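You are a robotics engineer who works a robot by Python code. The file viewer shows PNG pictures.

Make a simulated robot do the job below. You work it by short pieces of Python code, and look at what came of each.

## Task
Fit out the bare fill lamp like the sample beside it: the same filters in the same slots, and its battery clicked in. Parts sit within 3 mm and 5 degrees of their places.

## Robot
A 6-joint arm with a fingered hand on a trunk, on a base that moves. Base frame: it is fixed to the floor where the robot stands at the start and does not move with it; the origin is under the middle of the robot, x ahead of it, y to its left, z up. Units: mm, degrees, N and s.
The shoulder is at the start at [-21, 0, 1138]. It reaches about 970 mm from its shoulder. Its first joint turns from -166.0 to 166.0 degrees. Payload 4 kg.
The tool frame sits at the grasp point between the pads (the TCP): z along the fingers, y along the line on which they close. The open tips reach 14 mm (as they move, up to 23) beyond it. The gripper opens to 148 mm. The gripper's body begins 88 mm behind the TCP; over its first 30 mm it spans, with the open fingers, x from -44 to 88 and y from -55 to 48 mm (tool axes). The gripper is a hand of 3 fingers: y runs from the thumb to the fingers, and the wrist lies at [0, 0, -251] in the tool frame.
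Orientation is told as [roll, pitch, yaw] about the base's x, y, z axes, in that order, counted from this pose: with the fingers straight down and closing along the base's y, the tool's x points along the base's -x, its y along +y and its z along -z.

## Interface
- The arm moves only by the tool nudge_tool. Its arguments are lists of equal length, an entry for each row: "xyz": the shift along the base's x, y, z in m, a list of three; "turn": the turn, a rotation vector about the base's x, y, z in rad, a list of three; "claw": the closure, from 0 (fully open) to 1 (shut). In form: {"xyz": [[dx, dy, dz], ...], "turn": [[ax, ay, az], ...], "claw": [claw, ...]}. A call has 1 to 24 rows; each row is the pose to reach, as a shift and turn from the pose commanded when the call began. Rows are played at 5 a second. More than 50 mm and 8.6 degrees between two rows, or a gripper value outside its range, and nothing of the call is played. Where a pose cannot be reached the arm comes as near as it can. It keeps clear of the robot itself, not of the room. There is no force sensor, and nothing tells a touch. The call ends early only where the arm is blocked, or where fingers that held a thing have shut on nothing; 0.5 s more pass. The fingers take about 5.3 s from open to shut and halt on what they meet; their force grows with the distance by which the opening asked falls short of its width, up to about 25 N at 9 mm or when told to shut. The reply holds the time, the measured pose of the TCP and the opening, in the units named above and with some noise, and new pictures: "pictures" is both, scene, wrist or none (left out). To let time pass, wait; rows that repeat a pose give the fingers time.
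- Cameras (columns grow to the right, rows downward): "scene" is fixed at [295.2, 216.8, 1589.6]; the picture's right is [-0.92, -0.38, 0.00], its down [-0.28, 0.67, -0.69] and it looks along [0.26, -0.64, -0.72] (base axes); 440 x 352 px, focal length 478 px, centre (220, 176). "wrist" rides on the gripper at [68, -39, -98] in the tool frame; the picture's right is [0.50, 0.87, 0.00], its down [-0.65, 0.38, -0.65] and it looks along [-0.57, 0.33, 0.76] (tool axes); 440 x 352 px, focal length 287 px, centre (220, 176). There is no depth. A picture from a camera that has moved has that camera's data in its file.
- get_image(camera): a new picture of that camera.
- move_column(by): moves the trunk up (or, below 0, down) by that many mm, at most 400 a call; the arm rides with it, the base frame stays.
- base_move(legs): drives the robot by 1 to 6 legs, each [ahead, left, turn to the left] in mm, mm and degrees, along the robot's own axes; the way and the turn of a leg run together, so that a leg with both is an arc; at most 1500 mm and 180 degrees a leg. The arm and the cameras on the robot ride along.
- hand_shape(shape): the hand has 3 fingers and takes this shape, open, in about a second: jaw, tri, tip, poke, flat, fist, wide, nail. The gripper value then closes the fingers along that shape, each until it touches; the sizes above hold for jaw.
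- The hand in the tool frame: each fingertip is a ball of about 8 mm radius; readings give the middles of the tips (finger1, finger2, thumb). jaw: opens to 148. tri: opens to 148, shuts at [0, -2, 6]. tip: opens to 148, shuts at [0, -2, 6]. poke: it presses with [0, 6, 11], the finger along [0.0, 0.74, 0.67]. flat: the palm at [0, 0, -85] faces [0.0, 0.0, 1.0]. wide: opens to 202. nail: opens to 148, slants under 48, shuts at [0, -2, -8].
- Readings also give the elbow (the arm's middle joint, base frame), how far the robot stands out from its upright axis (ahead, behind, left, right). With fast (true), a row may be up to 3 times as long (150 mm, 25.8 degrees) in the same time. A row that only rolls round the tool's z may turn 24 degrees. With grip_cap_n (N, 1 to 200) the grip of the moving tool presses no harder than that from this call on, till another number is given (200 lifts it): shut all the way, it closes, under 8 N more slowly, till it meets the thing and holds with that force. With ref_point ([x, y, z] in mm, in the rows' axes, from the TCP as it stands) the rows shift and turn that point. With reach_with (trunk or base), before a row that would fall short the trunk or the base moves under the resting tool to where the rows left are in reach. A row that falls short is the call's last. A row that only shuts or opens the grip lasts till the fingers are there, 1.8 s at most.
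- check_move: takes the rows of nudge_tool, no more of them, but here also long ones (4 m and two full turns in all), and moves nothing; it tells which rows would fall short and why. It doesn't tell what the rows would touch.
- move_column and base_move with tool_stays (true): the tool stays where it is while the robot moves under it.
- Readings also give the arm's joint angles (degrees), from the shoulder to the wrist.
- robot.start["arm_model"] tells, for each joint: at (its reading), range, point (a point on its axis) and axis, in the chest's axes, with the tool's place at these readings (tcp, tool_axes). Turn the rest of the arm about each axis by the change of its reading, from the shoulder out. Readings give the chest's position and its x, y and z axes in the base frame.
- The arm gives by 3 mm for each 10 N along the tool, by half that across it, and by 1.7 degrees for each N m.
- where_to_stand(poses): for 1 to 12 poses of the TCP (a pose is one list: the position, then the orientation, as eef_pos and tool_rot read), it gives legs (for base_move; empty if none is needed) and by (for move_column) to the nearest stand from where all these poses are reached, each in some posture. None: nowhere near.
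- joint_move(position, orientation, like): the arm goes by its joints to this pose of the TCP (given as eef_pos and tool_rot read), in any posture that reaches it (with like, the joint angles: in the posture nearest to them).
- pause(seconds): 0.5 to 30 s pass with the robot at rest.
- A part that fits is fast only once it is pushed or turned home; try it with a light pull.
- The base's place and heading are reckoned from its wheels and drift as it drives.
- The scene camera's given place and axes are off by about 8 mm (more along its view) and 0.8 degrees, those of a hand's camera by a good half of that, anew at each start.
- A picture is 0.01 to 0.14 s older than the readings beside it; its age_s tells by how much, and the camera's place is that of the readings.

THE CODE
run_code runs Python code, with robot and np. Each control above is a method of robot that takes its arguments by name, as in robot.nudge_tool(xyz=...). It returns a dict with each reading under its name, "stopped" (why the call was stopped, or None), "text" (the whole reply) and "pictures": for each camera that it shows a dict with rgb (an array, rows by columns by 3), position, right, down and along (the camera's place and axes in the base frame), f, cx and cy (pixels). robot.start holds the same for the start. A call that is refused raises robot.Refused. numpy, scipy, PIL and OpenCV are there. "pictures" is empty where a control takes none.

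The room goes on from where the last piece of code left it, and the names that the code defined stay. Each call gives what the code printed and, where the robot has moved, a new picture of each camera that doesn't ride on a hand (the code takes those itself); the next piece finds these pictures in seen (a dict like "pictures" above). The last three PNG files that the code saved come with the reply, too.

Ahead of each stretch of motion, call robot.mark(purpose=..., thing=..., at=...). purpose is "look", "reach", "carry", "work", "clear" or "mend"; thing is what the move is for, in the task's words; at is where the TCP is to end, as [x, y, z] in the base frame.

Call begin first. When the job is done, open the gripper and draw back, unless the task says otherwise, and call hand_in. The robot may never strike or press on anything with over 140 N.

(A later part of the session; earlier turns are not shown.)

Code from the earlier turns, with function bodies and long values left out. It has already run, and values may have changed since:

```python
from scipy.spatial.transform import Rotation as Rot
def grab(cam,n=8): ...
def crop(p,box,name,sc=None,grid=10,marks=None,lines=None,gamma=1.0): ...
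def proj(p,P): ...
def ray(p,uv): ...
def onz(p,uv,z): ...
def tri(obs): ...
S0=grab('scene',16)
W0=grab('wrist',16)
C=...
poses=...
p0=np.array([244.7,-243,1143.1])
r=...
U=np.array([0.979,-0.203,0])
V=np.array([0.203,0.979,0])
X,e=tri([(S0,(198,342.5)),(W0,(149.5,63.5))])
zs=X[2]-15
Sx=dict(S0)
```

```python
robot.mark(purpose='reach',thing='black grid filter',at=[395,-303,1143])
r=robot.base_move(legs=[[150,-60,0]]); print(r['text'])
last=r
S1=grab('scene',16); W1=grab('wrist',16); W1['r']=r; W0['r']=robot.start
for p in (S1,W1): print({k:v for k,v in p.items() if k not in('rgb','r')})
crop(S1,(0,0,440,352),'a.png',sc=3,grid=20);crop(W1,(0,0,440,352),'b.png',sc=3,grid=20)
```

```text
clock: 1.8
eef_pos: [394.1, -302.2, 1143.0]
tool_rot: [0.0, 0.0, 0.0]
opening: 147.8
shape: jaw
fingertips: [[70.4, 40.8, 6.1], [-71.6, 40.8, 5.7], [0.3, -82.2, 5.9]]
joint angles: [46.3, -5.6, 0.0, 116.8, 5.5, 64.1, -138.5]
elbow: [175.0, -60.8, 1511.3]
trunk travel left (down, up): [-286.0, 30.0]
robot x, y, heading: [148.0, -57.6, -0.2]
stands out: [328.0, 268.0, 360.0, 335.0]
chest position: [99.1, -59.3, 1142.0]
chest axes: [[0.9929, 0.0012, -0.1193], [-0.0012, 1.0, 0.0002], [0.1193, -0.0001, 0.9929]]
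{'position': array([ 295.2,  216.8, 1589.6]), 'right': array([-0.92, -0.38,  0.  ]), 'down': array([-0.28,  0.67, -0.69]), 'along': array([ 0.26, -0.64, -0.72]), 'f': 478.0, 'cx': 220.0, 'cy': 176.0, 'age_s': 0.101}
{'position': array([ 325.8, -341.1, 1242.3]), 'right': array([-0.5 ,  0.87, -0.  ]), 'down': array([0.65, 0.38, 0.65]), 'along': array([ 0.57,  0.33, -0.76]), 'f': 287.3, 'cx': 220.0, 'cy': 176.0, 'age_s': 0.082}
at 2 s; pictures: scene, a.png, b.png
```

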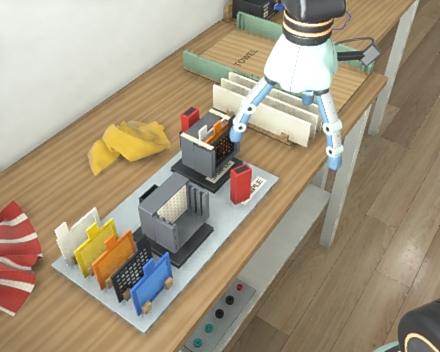

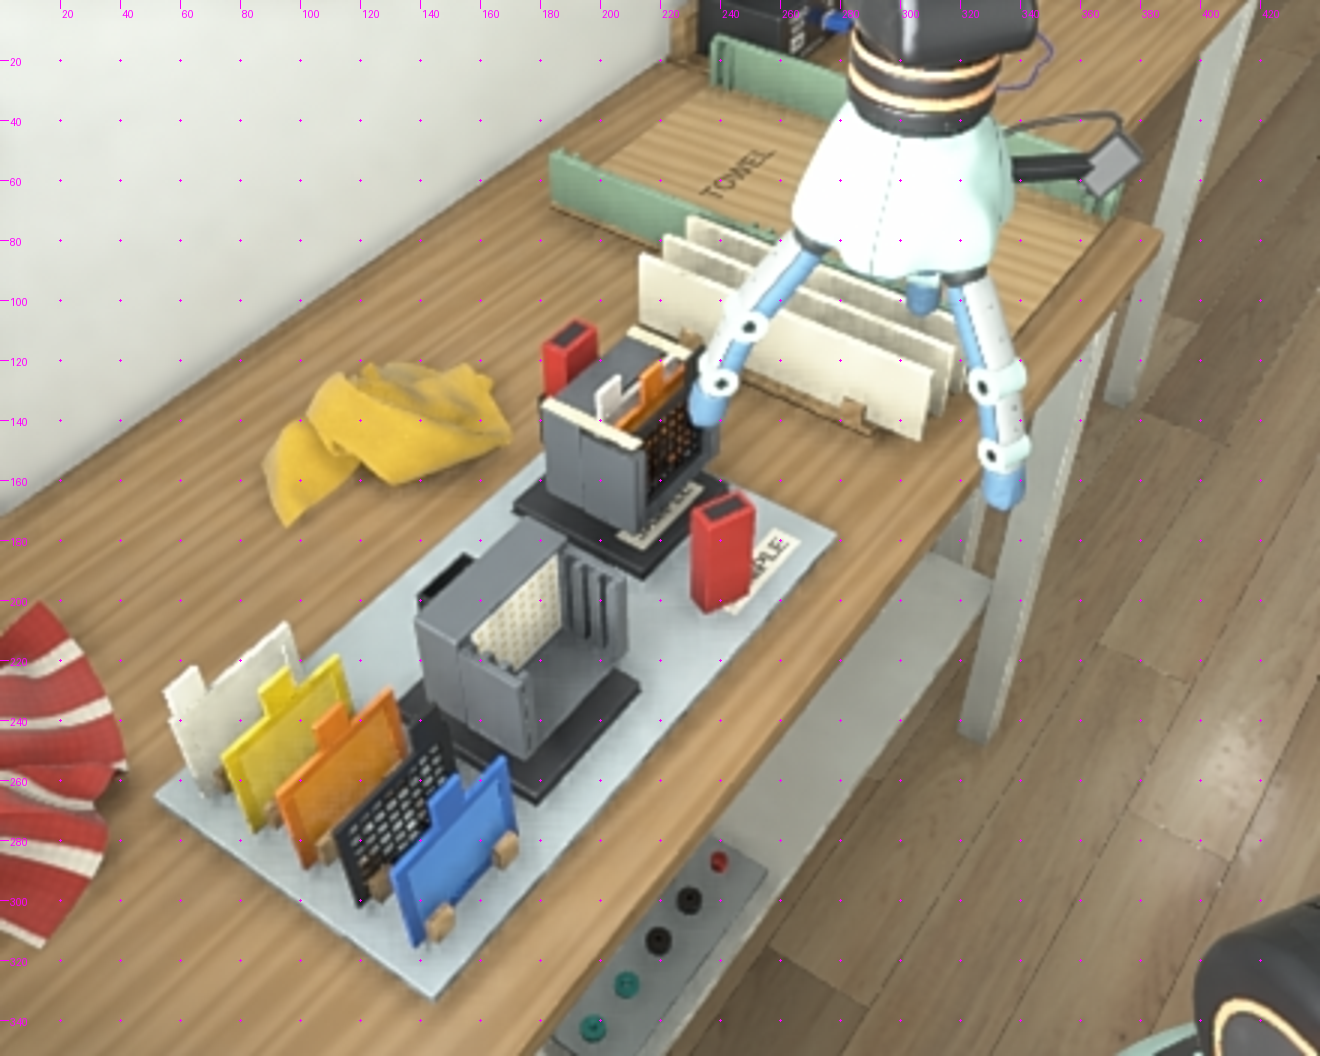

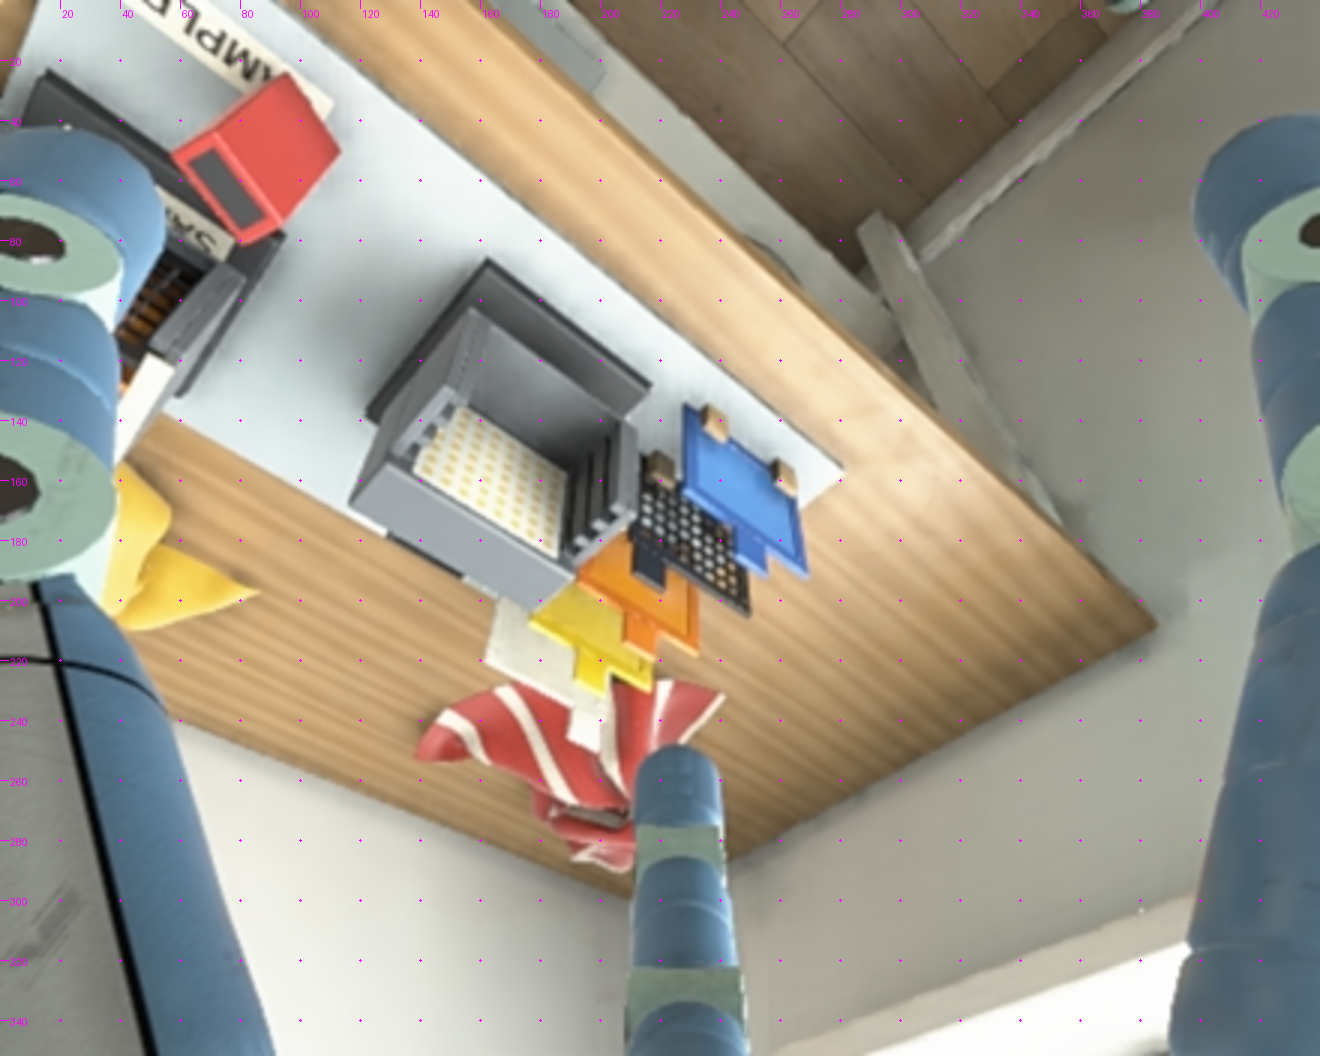

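```python
R0=np.diag([-1.,1,-1])
def Rof(rpy): return Rot.from_euler('xyz',rpy,degrees=True).as_matrix()@R0
cmd={'p':np.array([394.2,-302.2,1143.2]),'R':Rof([0,0,-0.07]),'c':0.0}
LOG=[]
def send(Ps,Rs,Cs,show=True,**kw):
    global last
    xyz=[((np.array(P)-cmd['p'])/1000).tolist() for P in Ps]
    turn=[Rot.from_matrix(R@cmd['R'].T).as_rotvec().tolist() for R in Rs]
    r=robot.nudge_tool(xyz=xyz,turn=turn,claw=[float(c) for c in Cs],**kw)
    cmd['p']=np.array(Ps[-1],float);cmd['R']=Rs[-1];cmd['c']=Cs[-1]
    last=r; LOG.append((dict(cmd),{k:v for k,v in r.items() if k!='pictures'}))
    if show:
        print('cmd',cmd['p'],Rot.from_matrix(cmd['R']@R0).as_euler('xyz',degrees=True),cmd['c']);print(r['text'])
    return r
def go(P=None,rpy=None,c=None,n=8,ease=True,R=None,**kw):
    P=cmd['p'] if P is None else np.array(P,float)
    if R is None: R=cmd['R'] if rpy is None else Rof(rpy)
    c=cmd['c'] if c is None else c
    t=np.arange(1,n+1)/n; s=(0.5-0.5*np.cos(np.pi*t))*0.7+0.3*t if ease else t
    rv=Rot.from_matrix(R@cmd['R'].T).as_rotvec()
    return send([cmd['p']+(P-cmd['p'])*a for a in s],[Rot.from_rotvec(rv*a).as_matrix()@cmd['R'] for a in s],[cmd['c']+(c-cmd['c'])*a for a in t],**kw)
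VW={};VS={}
def shot(k,n=12,save=True):
    w=grab('wrist',n); s=grab('scene',n)
    for p in (w,s): p['r']={a:b for a,b in last.items() if a!='pictures'}; p['cmd']=dict(cmd)
    VW[k]=w;VS[k]=s
    if save: crop(w,(0,0,440,352),'w.png',sc=3,grid=20)
    return w,s
W1['cmd']=dict(cmd);VW[1]=W1;VS[1]=S1;S1['r']=W1['r'];VW[0]=W0;VS[0]=S0;S0['r']=robot.start
robot.mark(purpose='reach',thing='black grid filter',at=[609,-185,918])
go([505,-242,1075],[0,0,-56],0.4,n=11)
shot(2);
```

```text
cmd [ 505. -242. 1075.] [  0.   0. -56.] 0.4
clock: 4.4
eef_pos: [505.9, -243.0, 1076.3]
tool_rot: [0.1, -0.1, -55.8]
opening: 93.1
shape: jaw
fingertips: [[45.9, 25.5, 5.4], [-45.7, 26.1, 6.1], [-0.4, -54.2, 6.2]]
joint angles: [27.7, 5.9, 0.0, 113.4, 4.1, 54.5, -64.0]
elbow: [238.2, -96.1, 1493.4]
joints allow a turn about the tool's z of: [230.0, -100.0]
trunk travel left (down, up): [-286.0, 30.0]
robot x, y, heading: [148.4, -57.8, -0.2]
stands out: [432.0, 269.0, 361.0, 260.0]
chest position: [98.6, -59.2, 1141.9]
chest axes: [[0.993, 0.0011, -0.1185], [-0.0011, 1.0, 0.0], [0.1185, 0.0002, 0.993]]
at 4 s; pictures: scene, w.png
```

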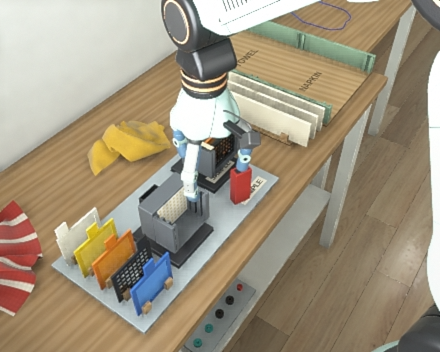

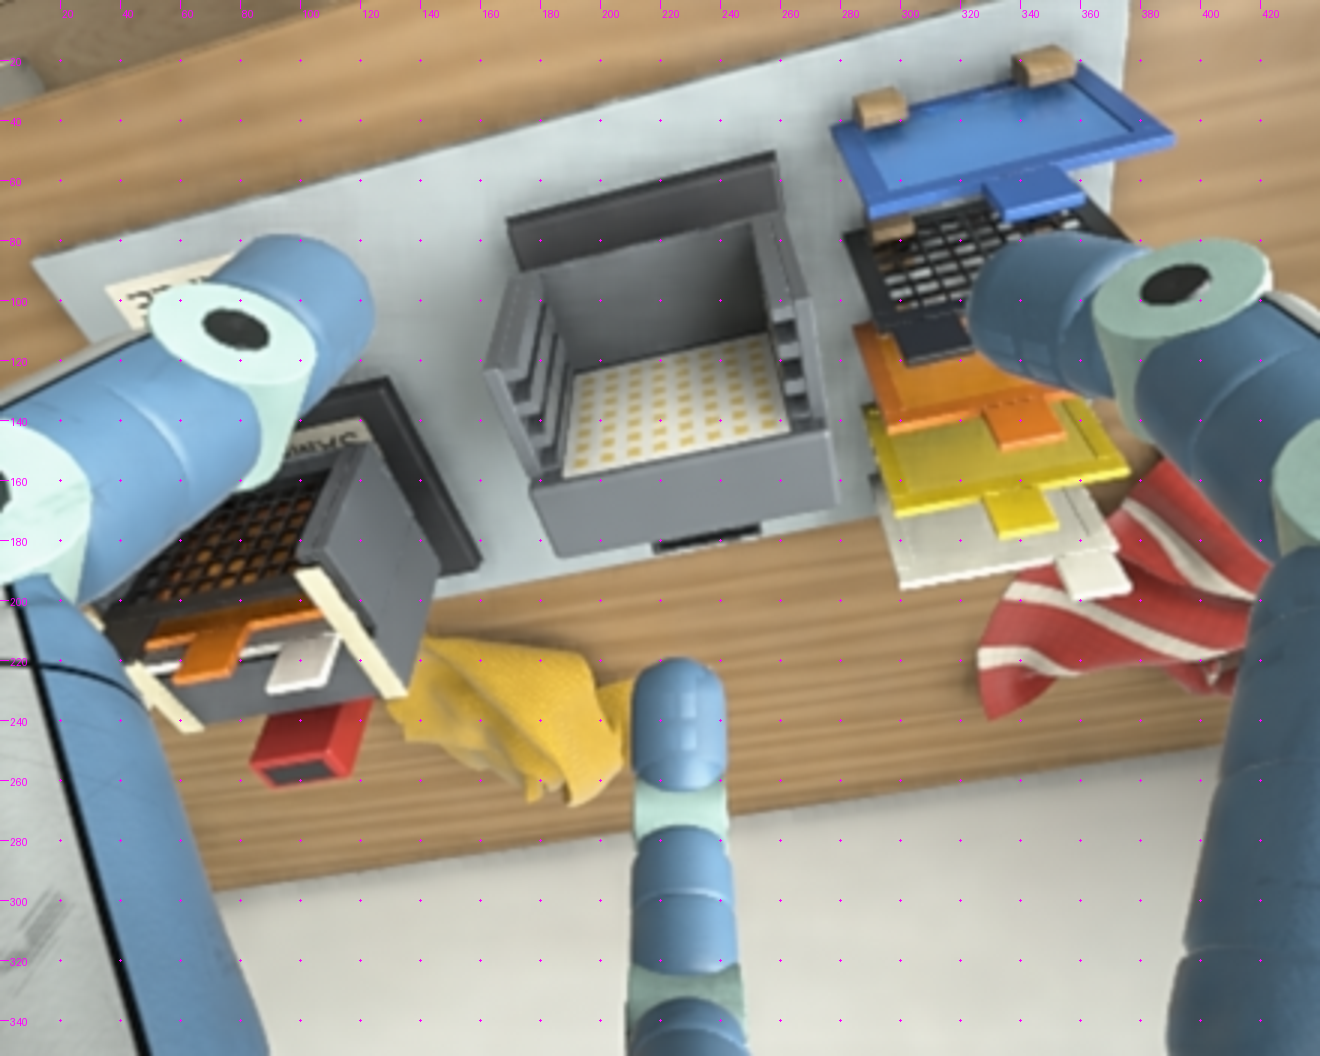

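```python
go([606,-186,962],[0,0,-102],0.8,n=11)
shot(3);
crop(VW[2],(150,40,290,195),'a.png',gamma=0.9)
crop(VS[3],(100,140,200,270),'b.png',gamma=1)
```

```text
cmd [ 606. -186.  962.] [   0.    0. -102.] 0.8
clock: 7.1
eef_pos: [606.5, -186.6, 962.9]
tool_rot: [-0.1, -0.1, -101.7]
opening: 30.4
shape: jaw
fingertips: [[15.2, 7.2, 4.4], [-14.9, 8.6, 4.8], [-0.3, -21.4, 4.6]]
joint angles: [15.3, 25.0, 0.0, 104.8, 2.4, 43.8, -5.2]
elbow: [352.5, -111.5, 1437.4]
joints allow a turn about the tool's z of: [170.0, -160.0]
trunk travel left (down, up): [-286.0, 30.0]
robot x, y, heading: [148.4, -57.8, -0.2]
stands out: [513.0, 269.0, 361.0, 260.0]
chest position: [98.9, -59.3, 1141.9]
chest axes: [[0.9929, 0.0011, -0.1188], [-0.0011, 1.0, 0.0001], [0.1188, 0.0001, 0.9929]]
at 7 s; pictures: scene, w.png, a.png, b.png
```

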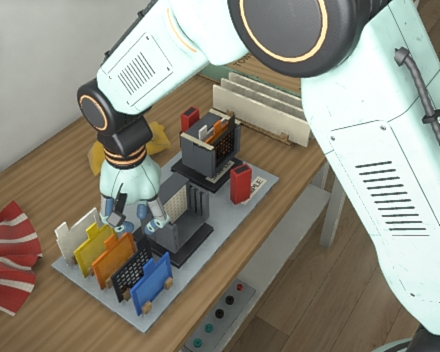

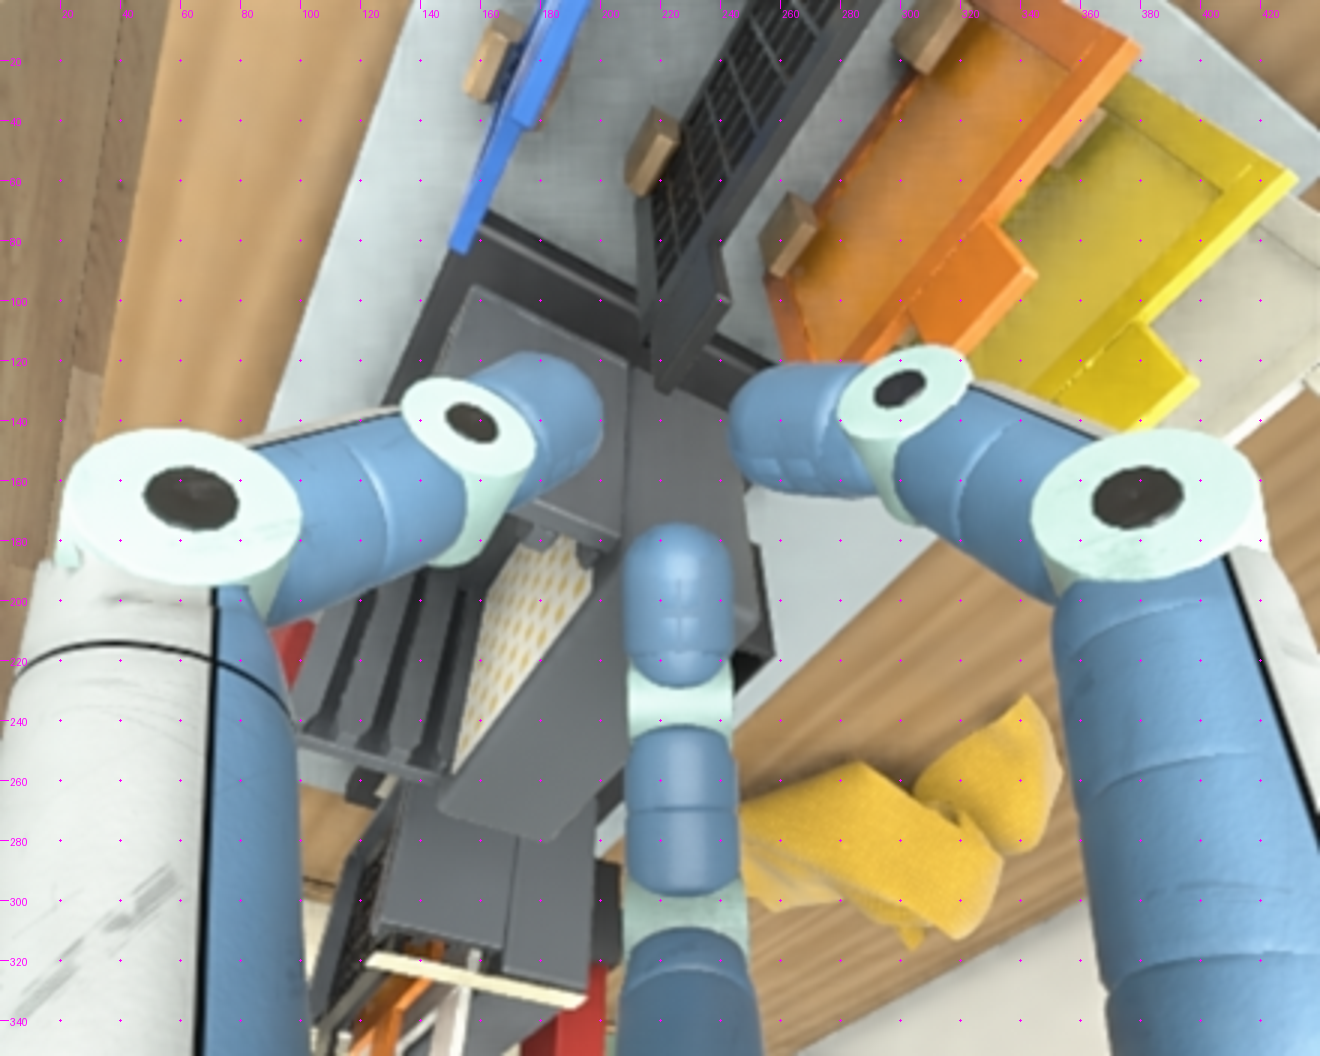

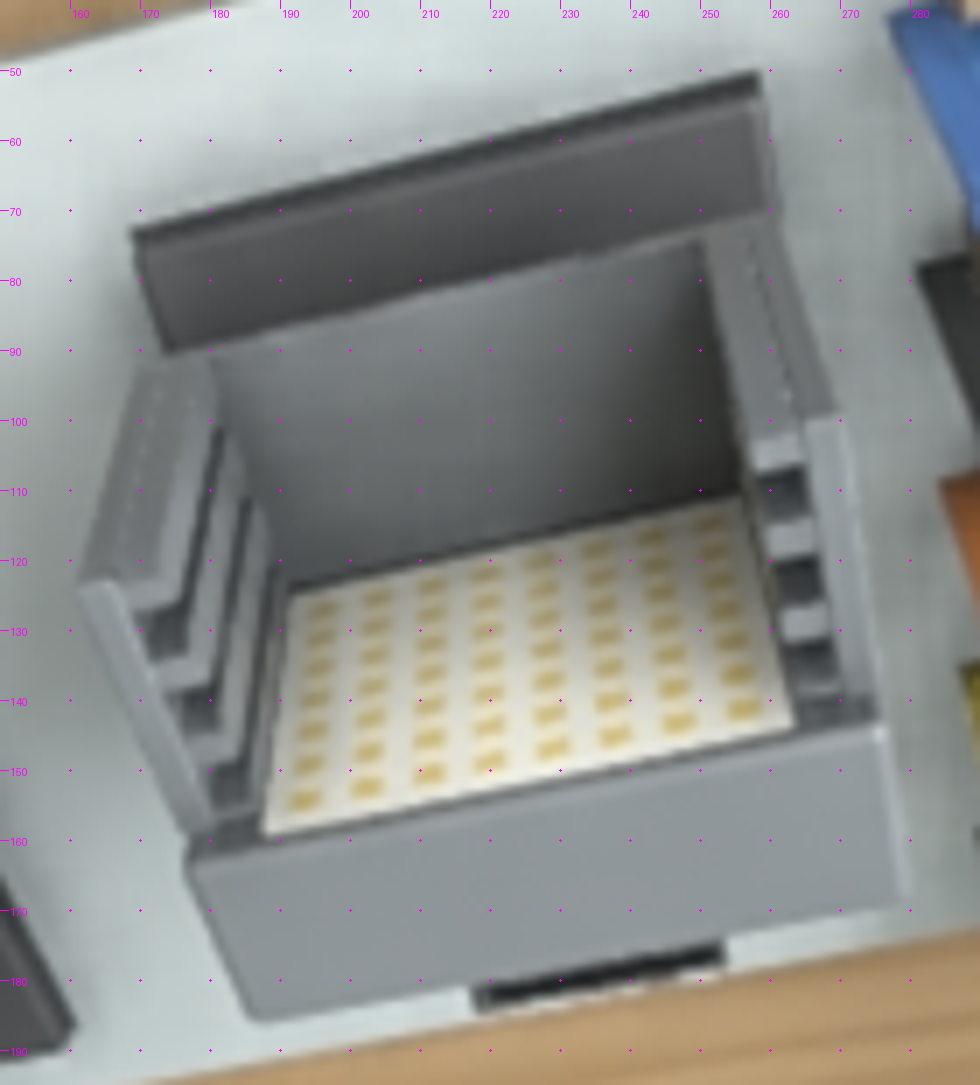

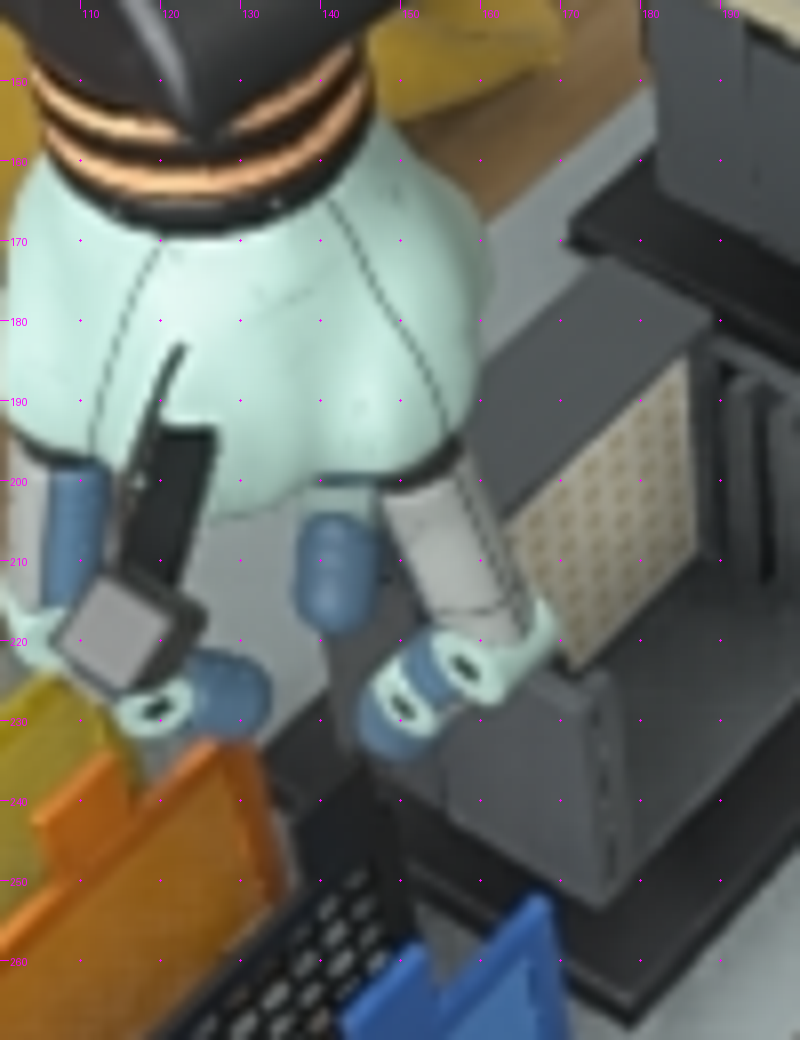

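```python
def toolcam(w):
    R=Rof(w['r']['tool_rot']);p=np.array(w['r']['eef_pos'])
    q=dict(w);q['position']=R.T@(w['position']-p)
    for k in('right','down','along'): q[k]=R.T@w[k]
    return q
np.set_printoptions(precision=3,suppress=True)
for k in VW:
    q=toolcam(VW[k]);print(k,q['position'],q['right'],q['down'],q['along'])
q=toolcam(VW[3]);q['position']=np.array([68,-39.3,-98.])
def onplane(p,uv,n,d):
    r=ray(p,uv);n=np.array(n,float);return p['position']+r*(d-p['position']@n)/(r@n)
for uv in[(157.3,141),(63.7,166)]: print(onplane(q,uv,[1,0,0],8.5))
for t in last['fingertips']: print(proj(q,t))
crop(VW[3],(140,60,300,200),'a.png',gamma=0.7)
crop(VW[3],(85,160,215,290),'b.png',gamma=0.7)
crop(VW[3],(290,0,440,155),'c.png',gamma=1)
```

```text
1 [ 68.3 -38.9 -99.3] [0.502 0.865 0.   ] [-0.655  0.38  -0.653] [-0.565  0.327  0.757]
0 [  69.231  -39.821 -100.2  ] [0.502 0.865 0.001] [-0.654  0.381 -0.654] [-0.566  0.328  0.757]
2 [ 67.897 -40.744 -98.19 ] [ 0.5    0.866 -0.003] [-0.656  0.377 -0.655] [-0.566  0.329  0.756]
3 [ 67.252 -40.485 -99.747] [ 0.501  0.865 -0.   ] [-0.655  0.379 -0.654] [-0.566  0.328  0.756]
[  8.5   -29.974 -14.443]
[  8.5   -50.646 -41.15 ]
[252.115 141.314]
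[219.633 186.58 ]
[175.742 139.243]
at 7 s; pictures: a.png, b.png, c.png
```

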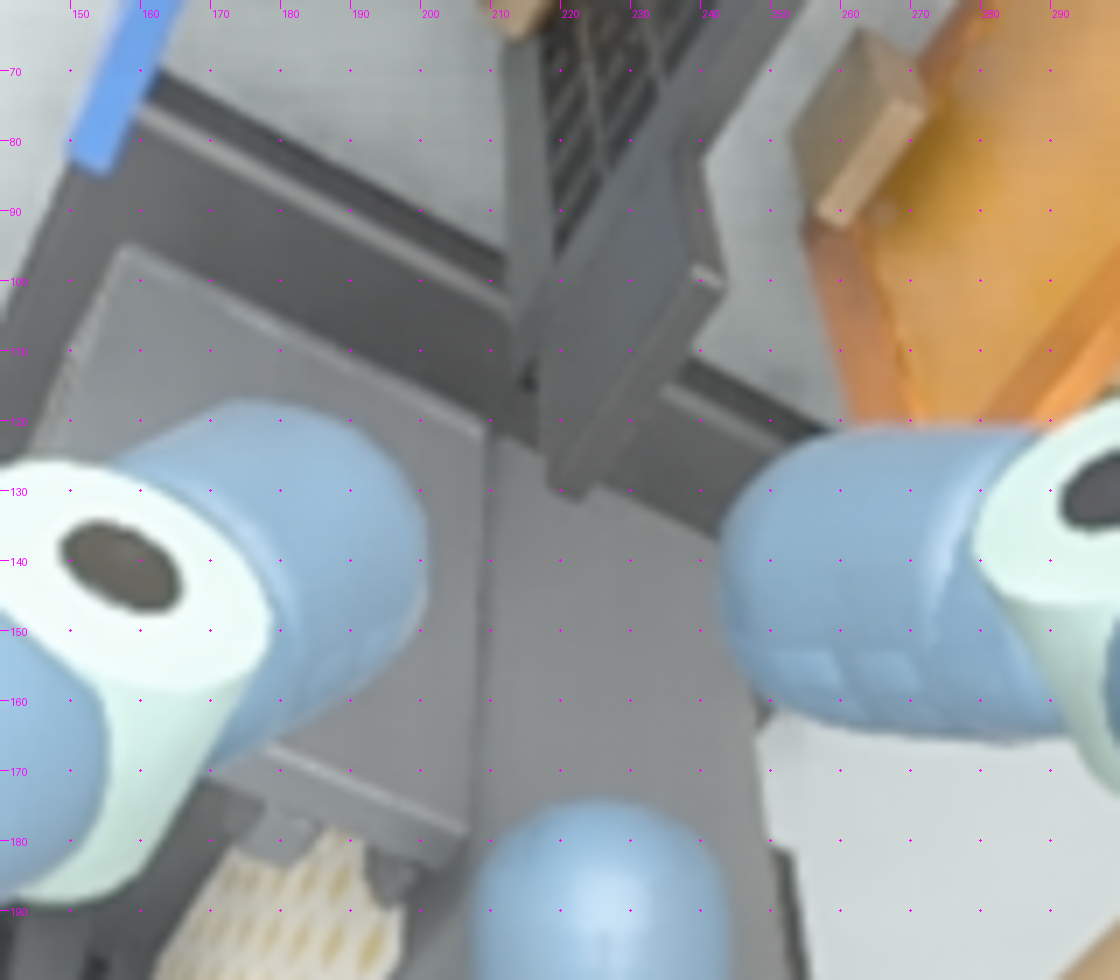

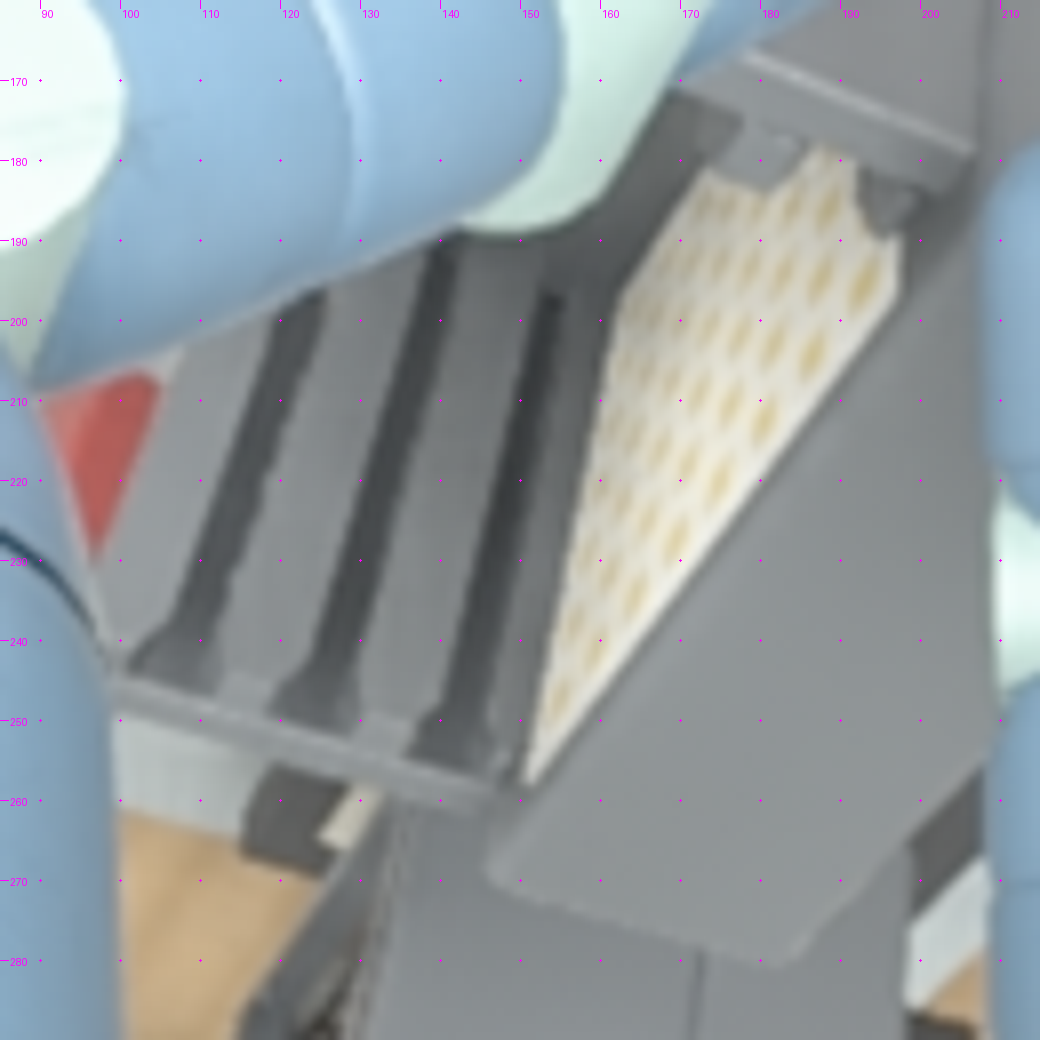

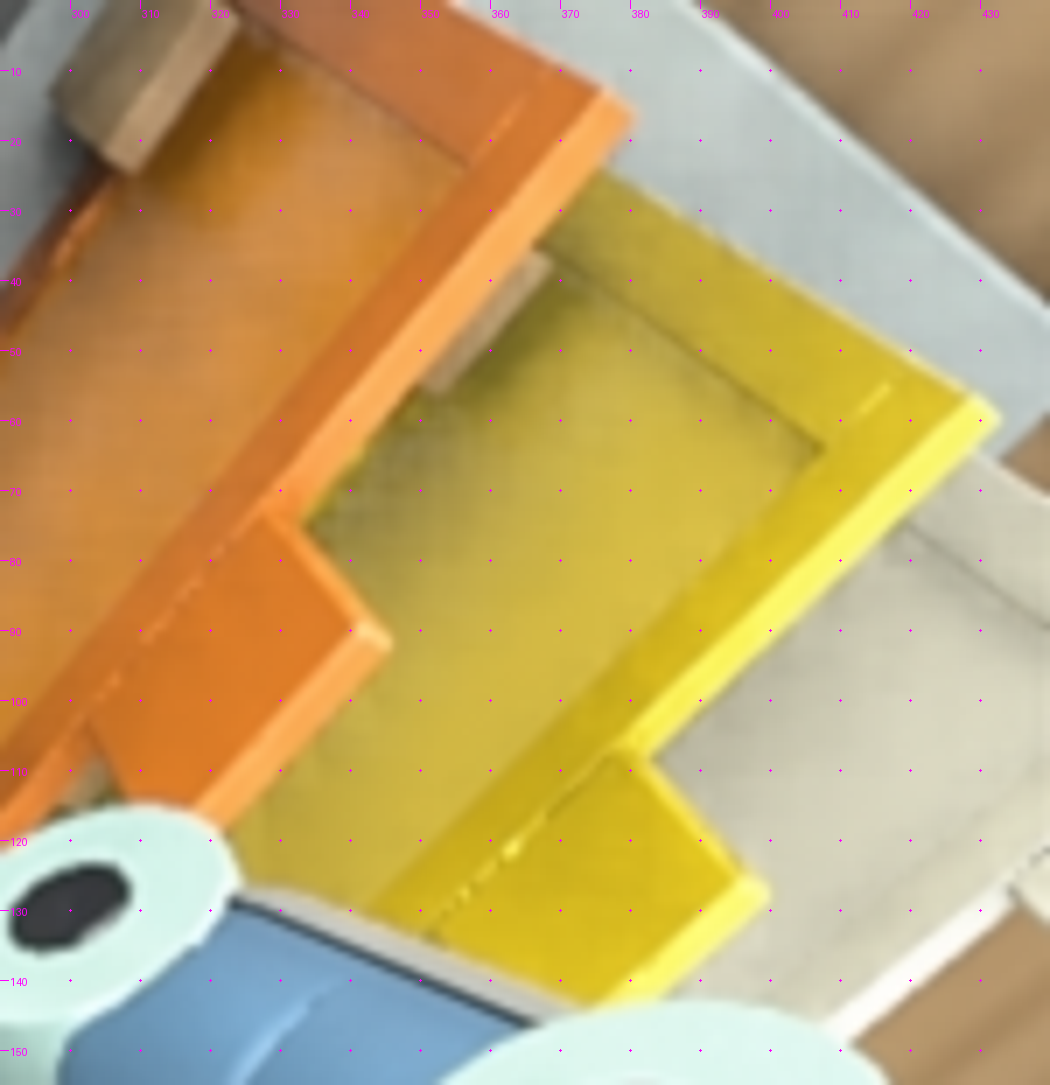

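```python
from scipy.optimize import least_squares
from scipy.ndimage import map_coordinates, gaussian_filter1d
CAMP=np.array([68.0,-39.3,-98.3])
_r=np.array([0.5008,0.8656,0]);_a=np.array([-0.5660,0.3275,0.7566]);_a/=np.linalg.norm(_a);_r-=_a*(_a@_r);_r/=np.linalg.norm(_r)
CAMR=np.c_[_r,np.cross(_a,_r),_a]
def rv(x): return Rot.from_rotvec(np.radians(x)).as_matrix()
def orth(M): u,s,v=np.linalg.svd(M);return u@v
SR=orth(np.c_[S0['right'],S0['down'],S0['along']]);SP=S0['position'].copy()
def meas_pose(k):
    w=VW[k];R1=Rof(w['r']['tool_rot']);p1=np.array(w['r']['eef_pos'])
    R2=orth(np.c_[w['right'],w['down'],w['along']])@CAMR.T
    p2=w['position']-R2@CAMP
    return p1,p2,R1,R2
for k in sorted(VW):
    p1,p2,R1,R2=meas_pose(k);print(k,p1,p2,VW[k].get('cmd',{}).get('p'),Rot.from_matrix(R2@R0).as_euler('xyz',degrees=True),VW[k]['r']['tool_rot'])
AM=robot.start['arm_model']
def fk(r,ch=None):
    R=np.eye(3);t=np.zeros(3)
    for a0,a,pt,ax in zip(AM['at'],r['joint angles'],AM['point'],AM['axis']):
        ax=np.array(ax);pt=np.array(pt)
        if not ax.any(): continue
        Q=rv(ax/np.linalg.norm(ax)*(a-a0)); t=t+R@(pt-Q@pt); R=R@Q
    C=orth(np.array(r['chest axes']).T)
    return C@(R@AM['tcp']+t)+r['chest position'],C@R@np.array(AM['tool_axes']).T
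for k in sorted(VW):
    p,R=fk(VW[k]['r']);print(k,p,Rot.from_matrix(R@R0).as_euler('xyz',degrees=True))
crop(VW[1],(0,0,130,170),'a.png');crop(VW[1],(110,80,285,255),'b.png');crop(VW[2],(270,10,400,210),'c.png')
```

```text
0 [ 244.7 -243.  1143.1] [ 243.462 -243.514 1144.997] None [-0.068 -0.036  0.002] [0.0, 0.0, -0.1]
1 [ 394.1 -302.2 1143. ] [ 393.706 -301.817 1143.928] [ 394.2 -302.2 1143.2] [-0.049  0.033  0.056] [0.0, 0.0, 0.0]
2 [ 505.9 -243.  1076.3] [ 504.926 -243.767 1076.259] [ 505. -242. 1075.] [  0.253  -0.071 -55.847] [0.1, -0.1, -55.8]
3 [ 606.5 -186.6  962.9] [ 605.299 -187.085  964.374] [ 606. -186.  962.] [  -0.068   -0.101 -101.658] [-0.1, -0.1, -101.7]
0 [ 245.918 -244.93  1144.983] [-0.046 -0.076  0.004]
1 [ 394.91  -302.978 1144.653] [-0.033 -0.041  0.072]
2 [ 505.883 -242.719 1076.999] [  0.271  -0.129 -55.839]
3 [ 605.813 -186.406  962.657] [  -0.163   -0.123 -101.669]
at 7 s; pictures: a.png, b.png, c.png
```

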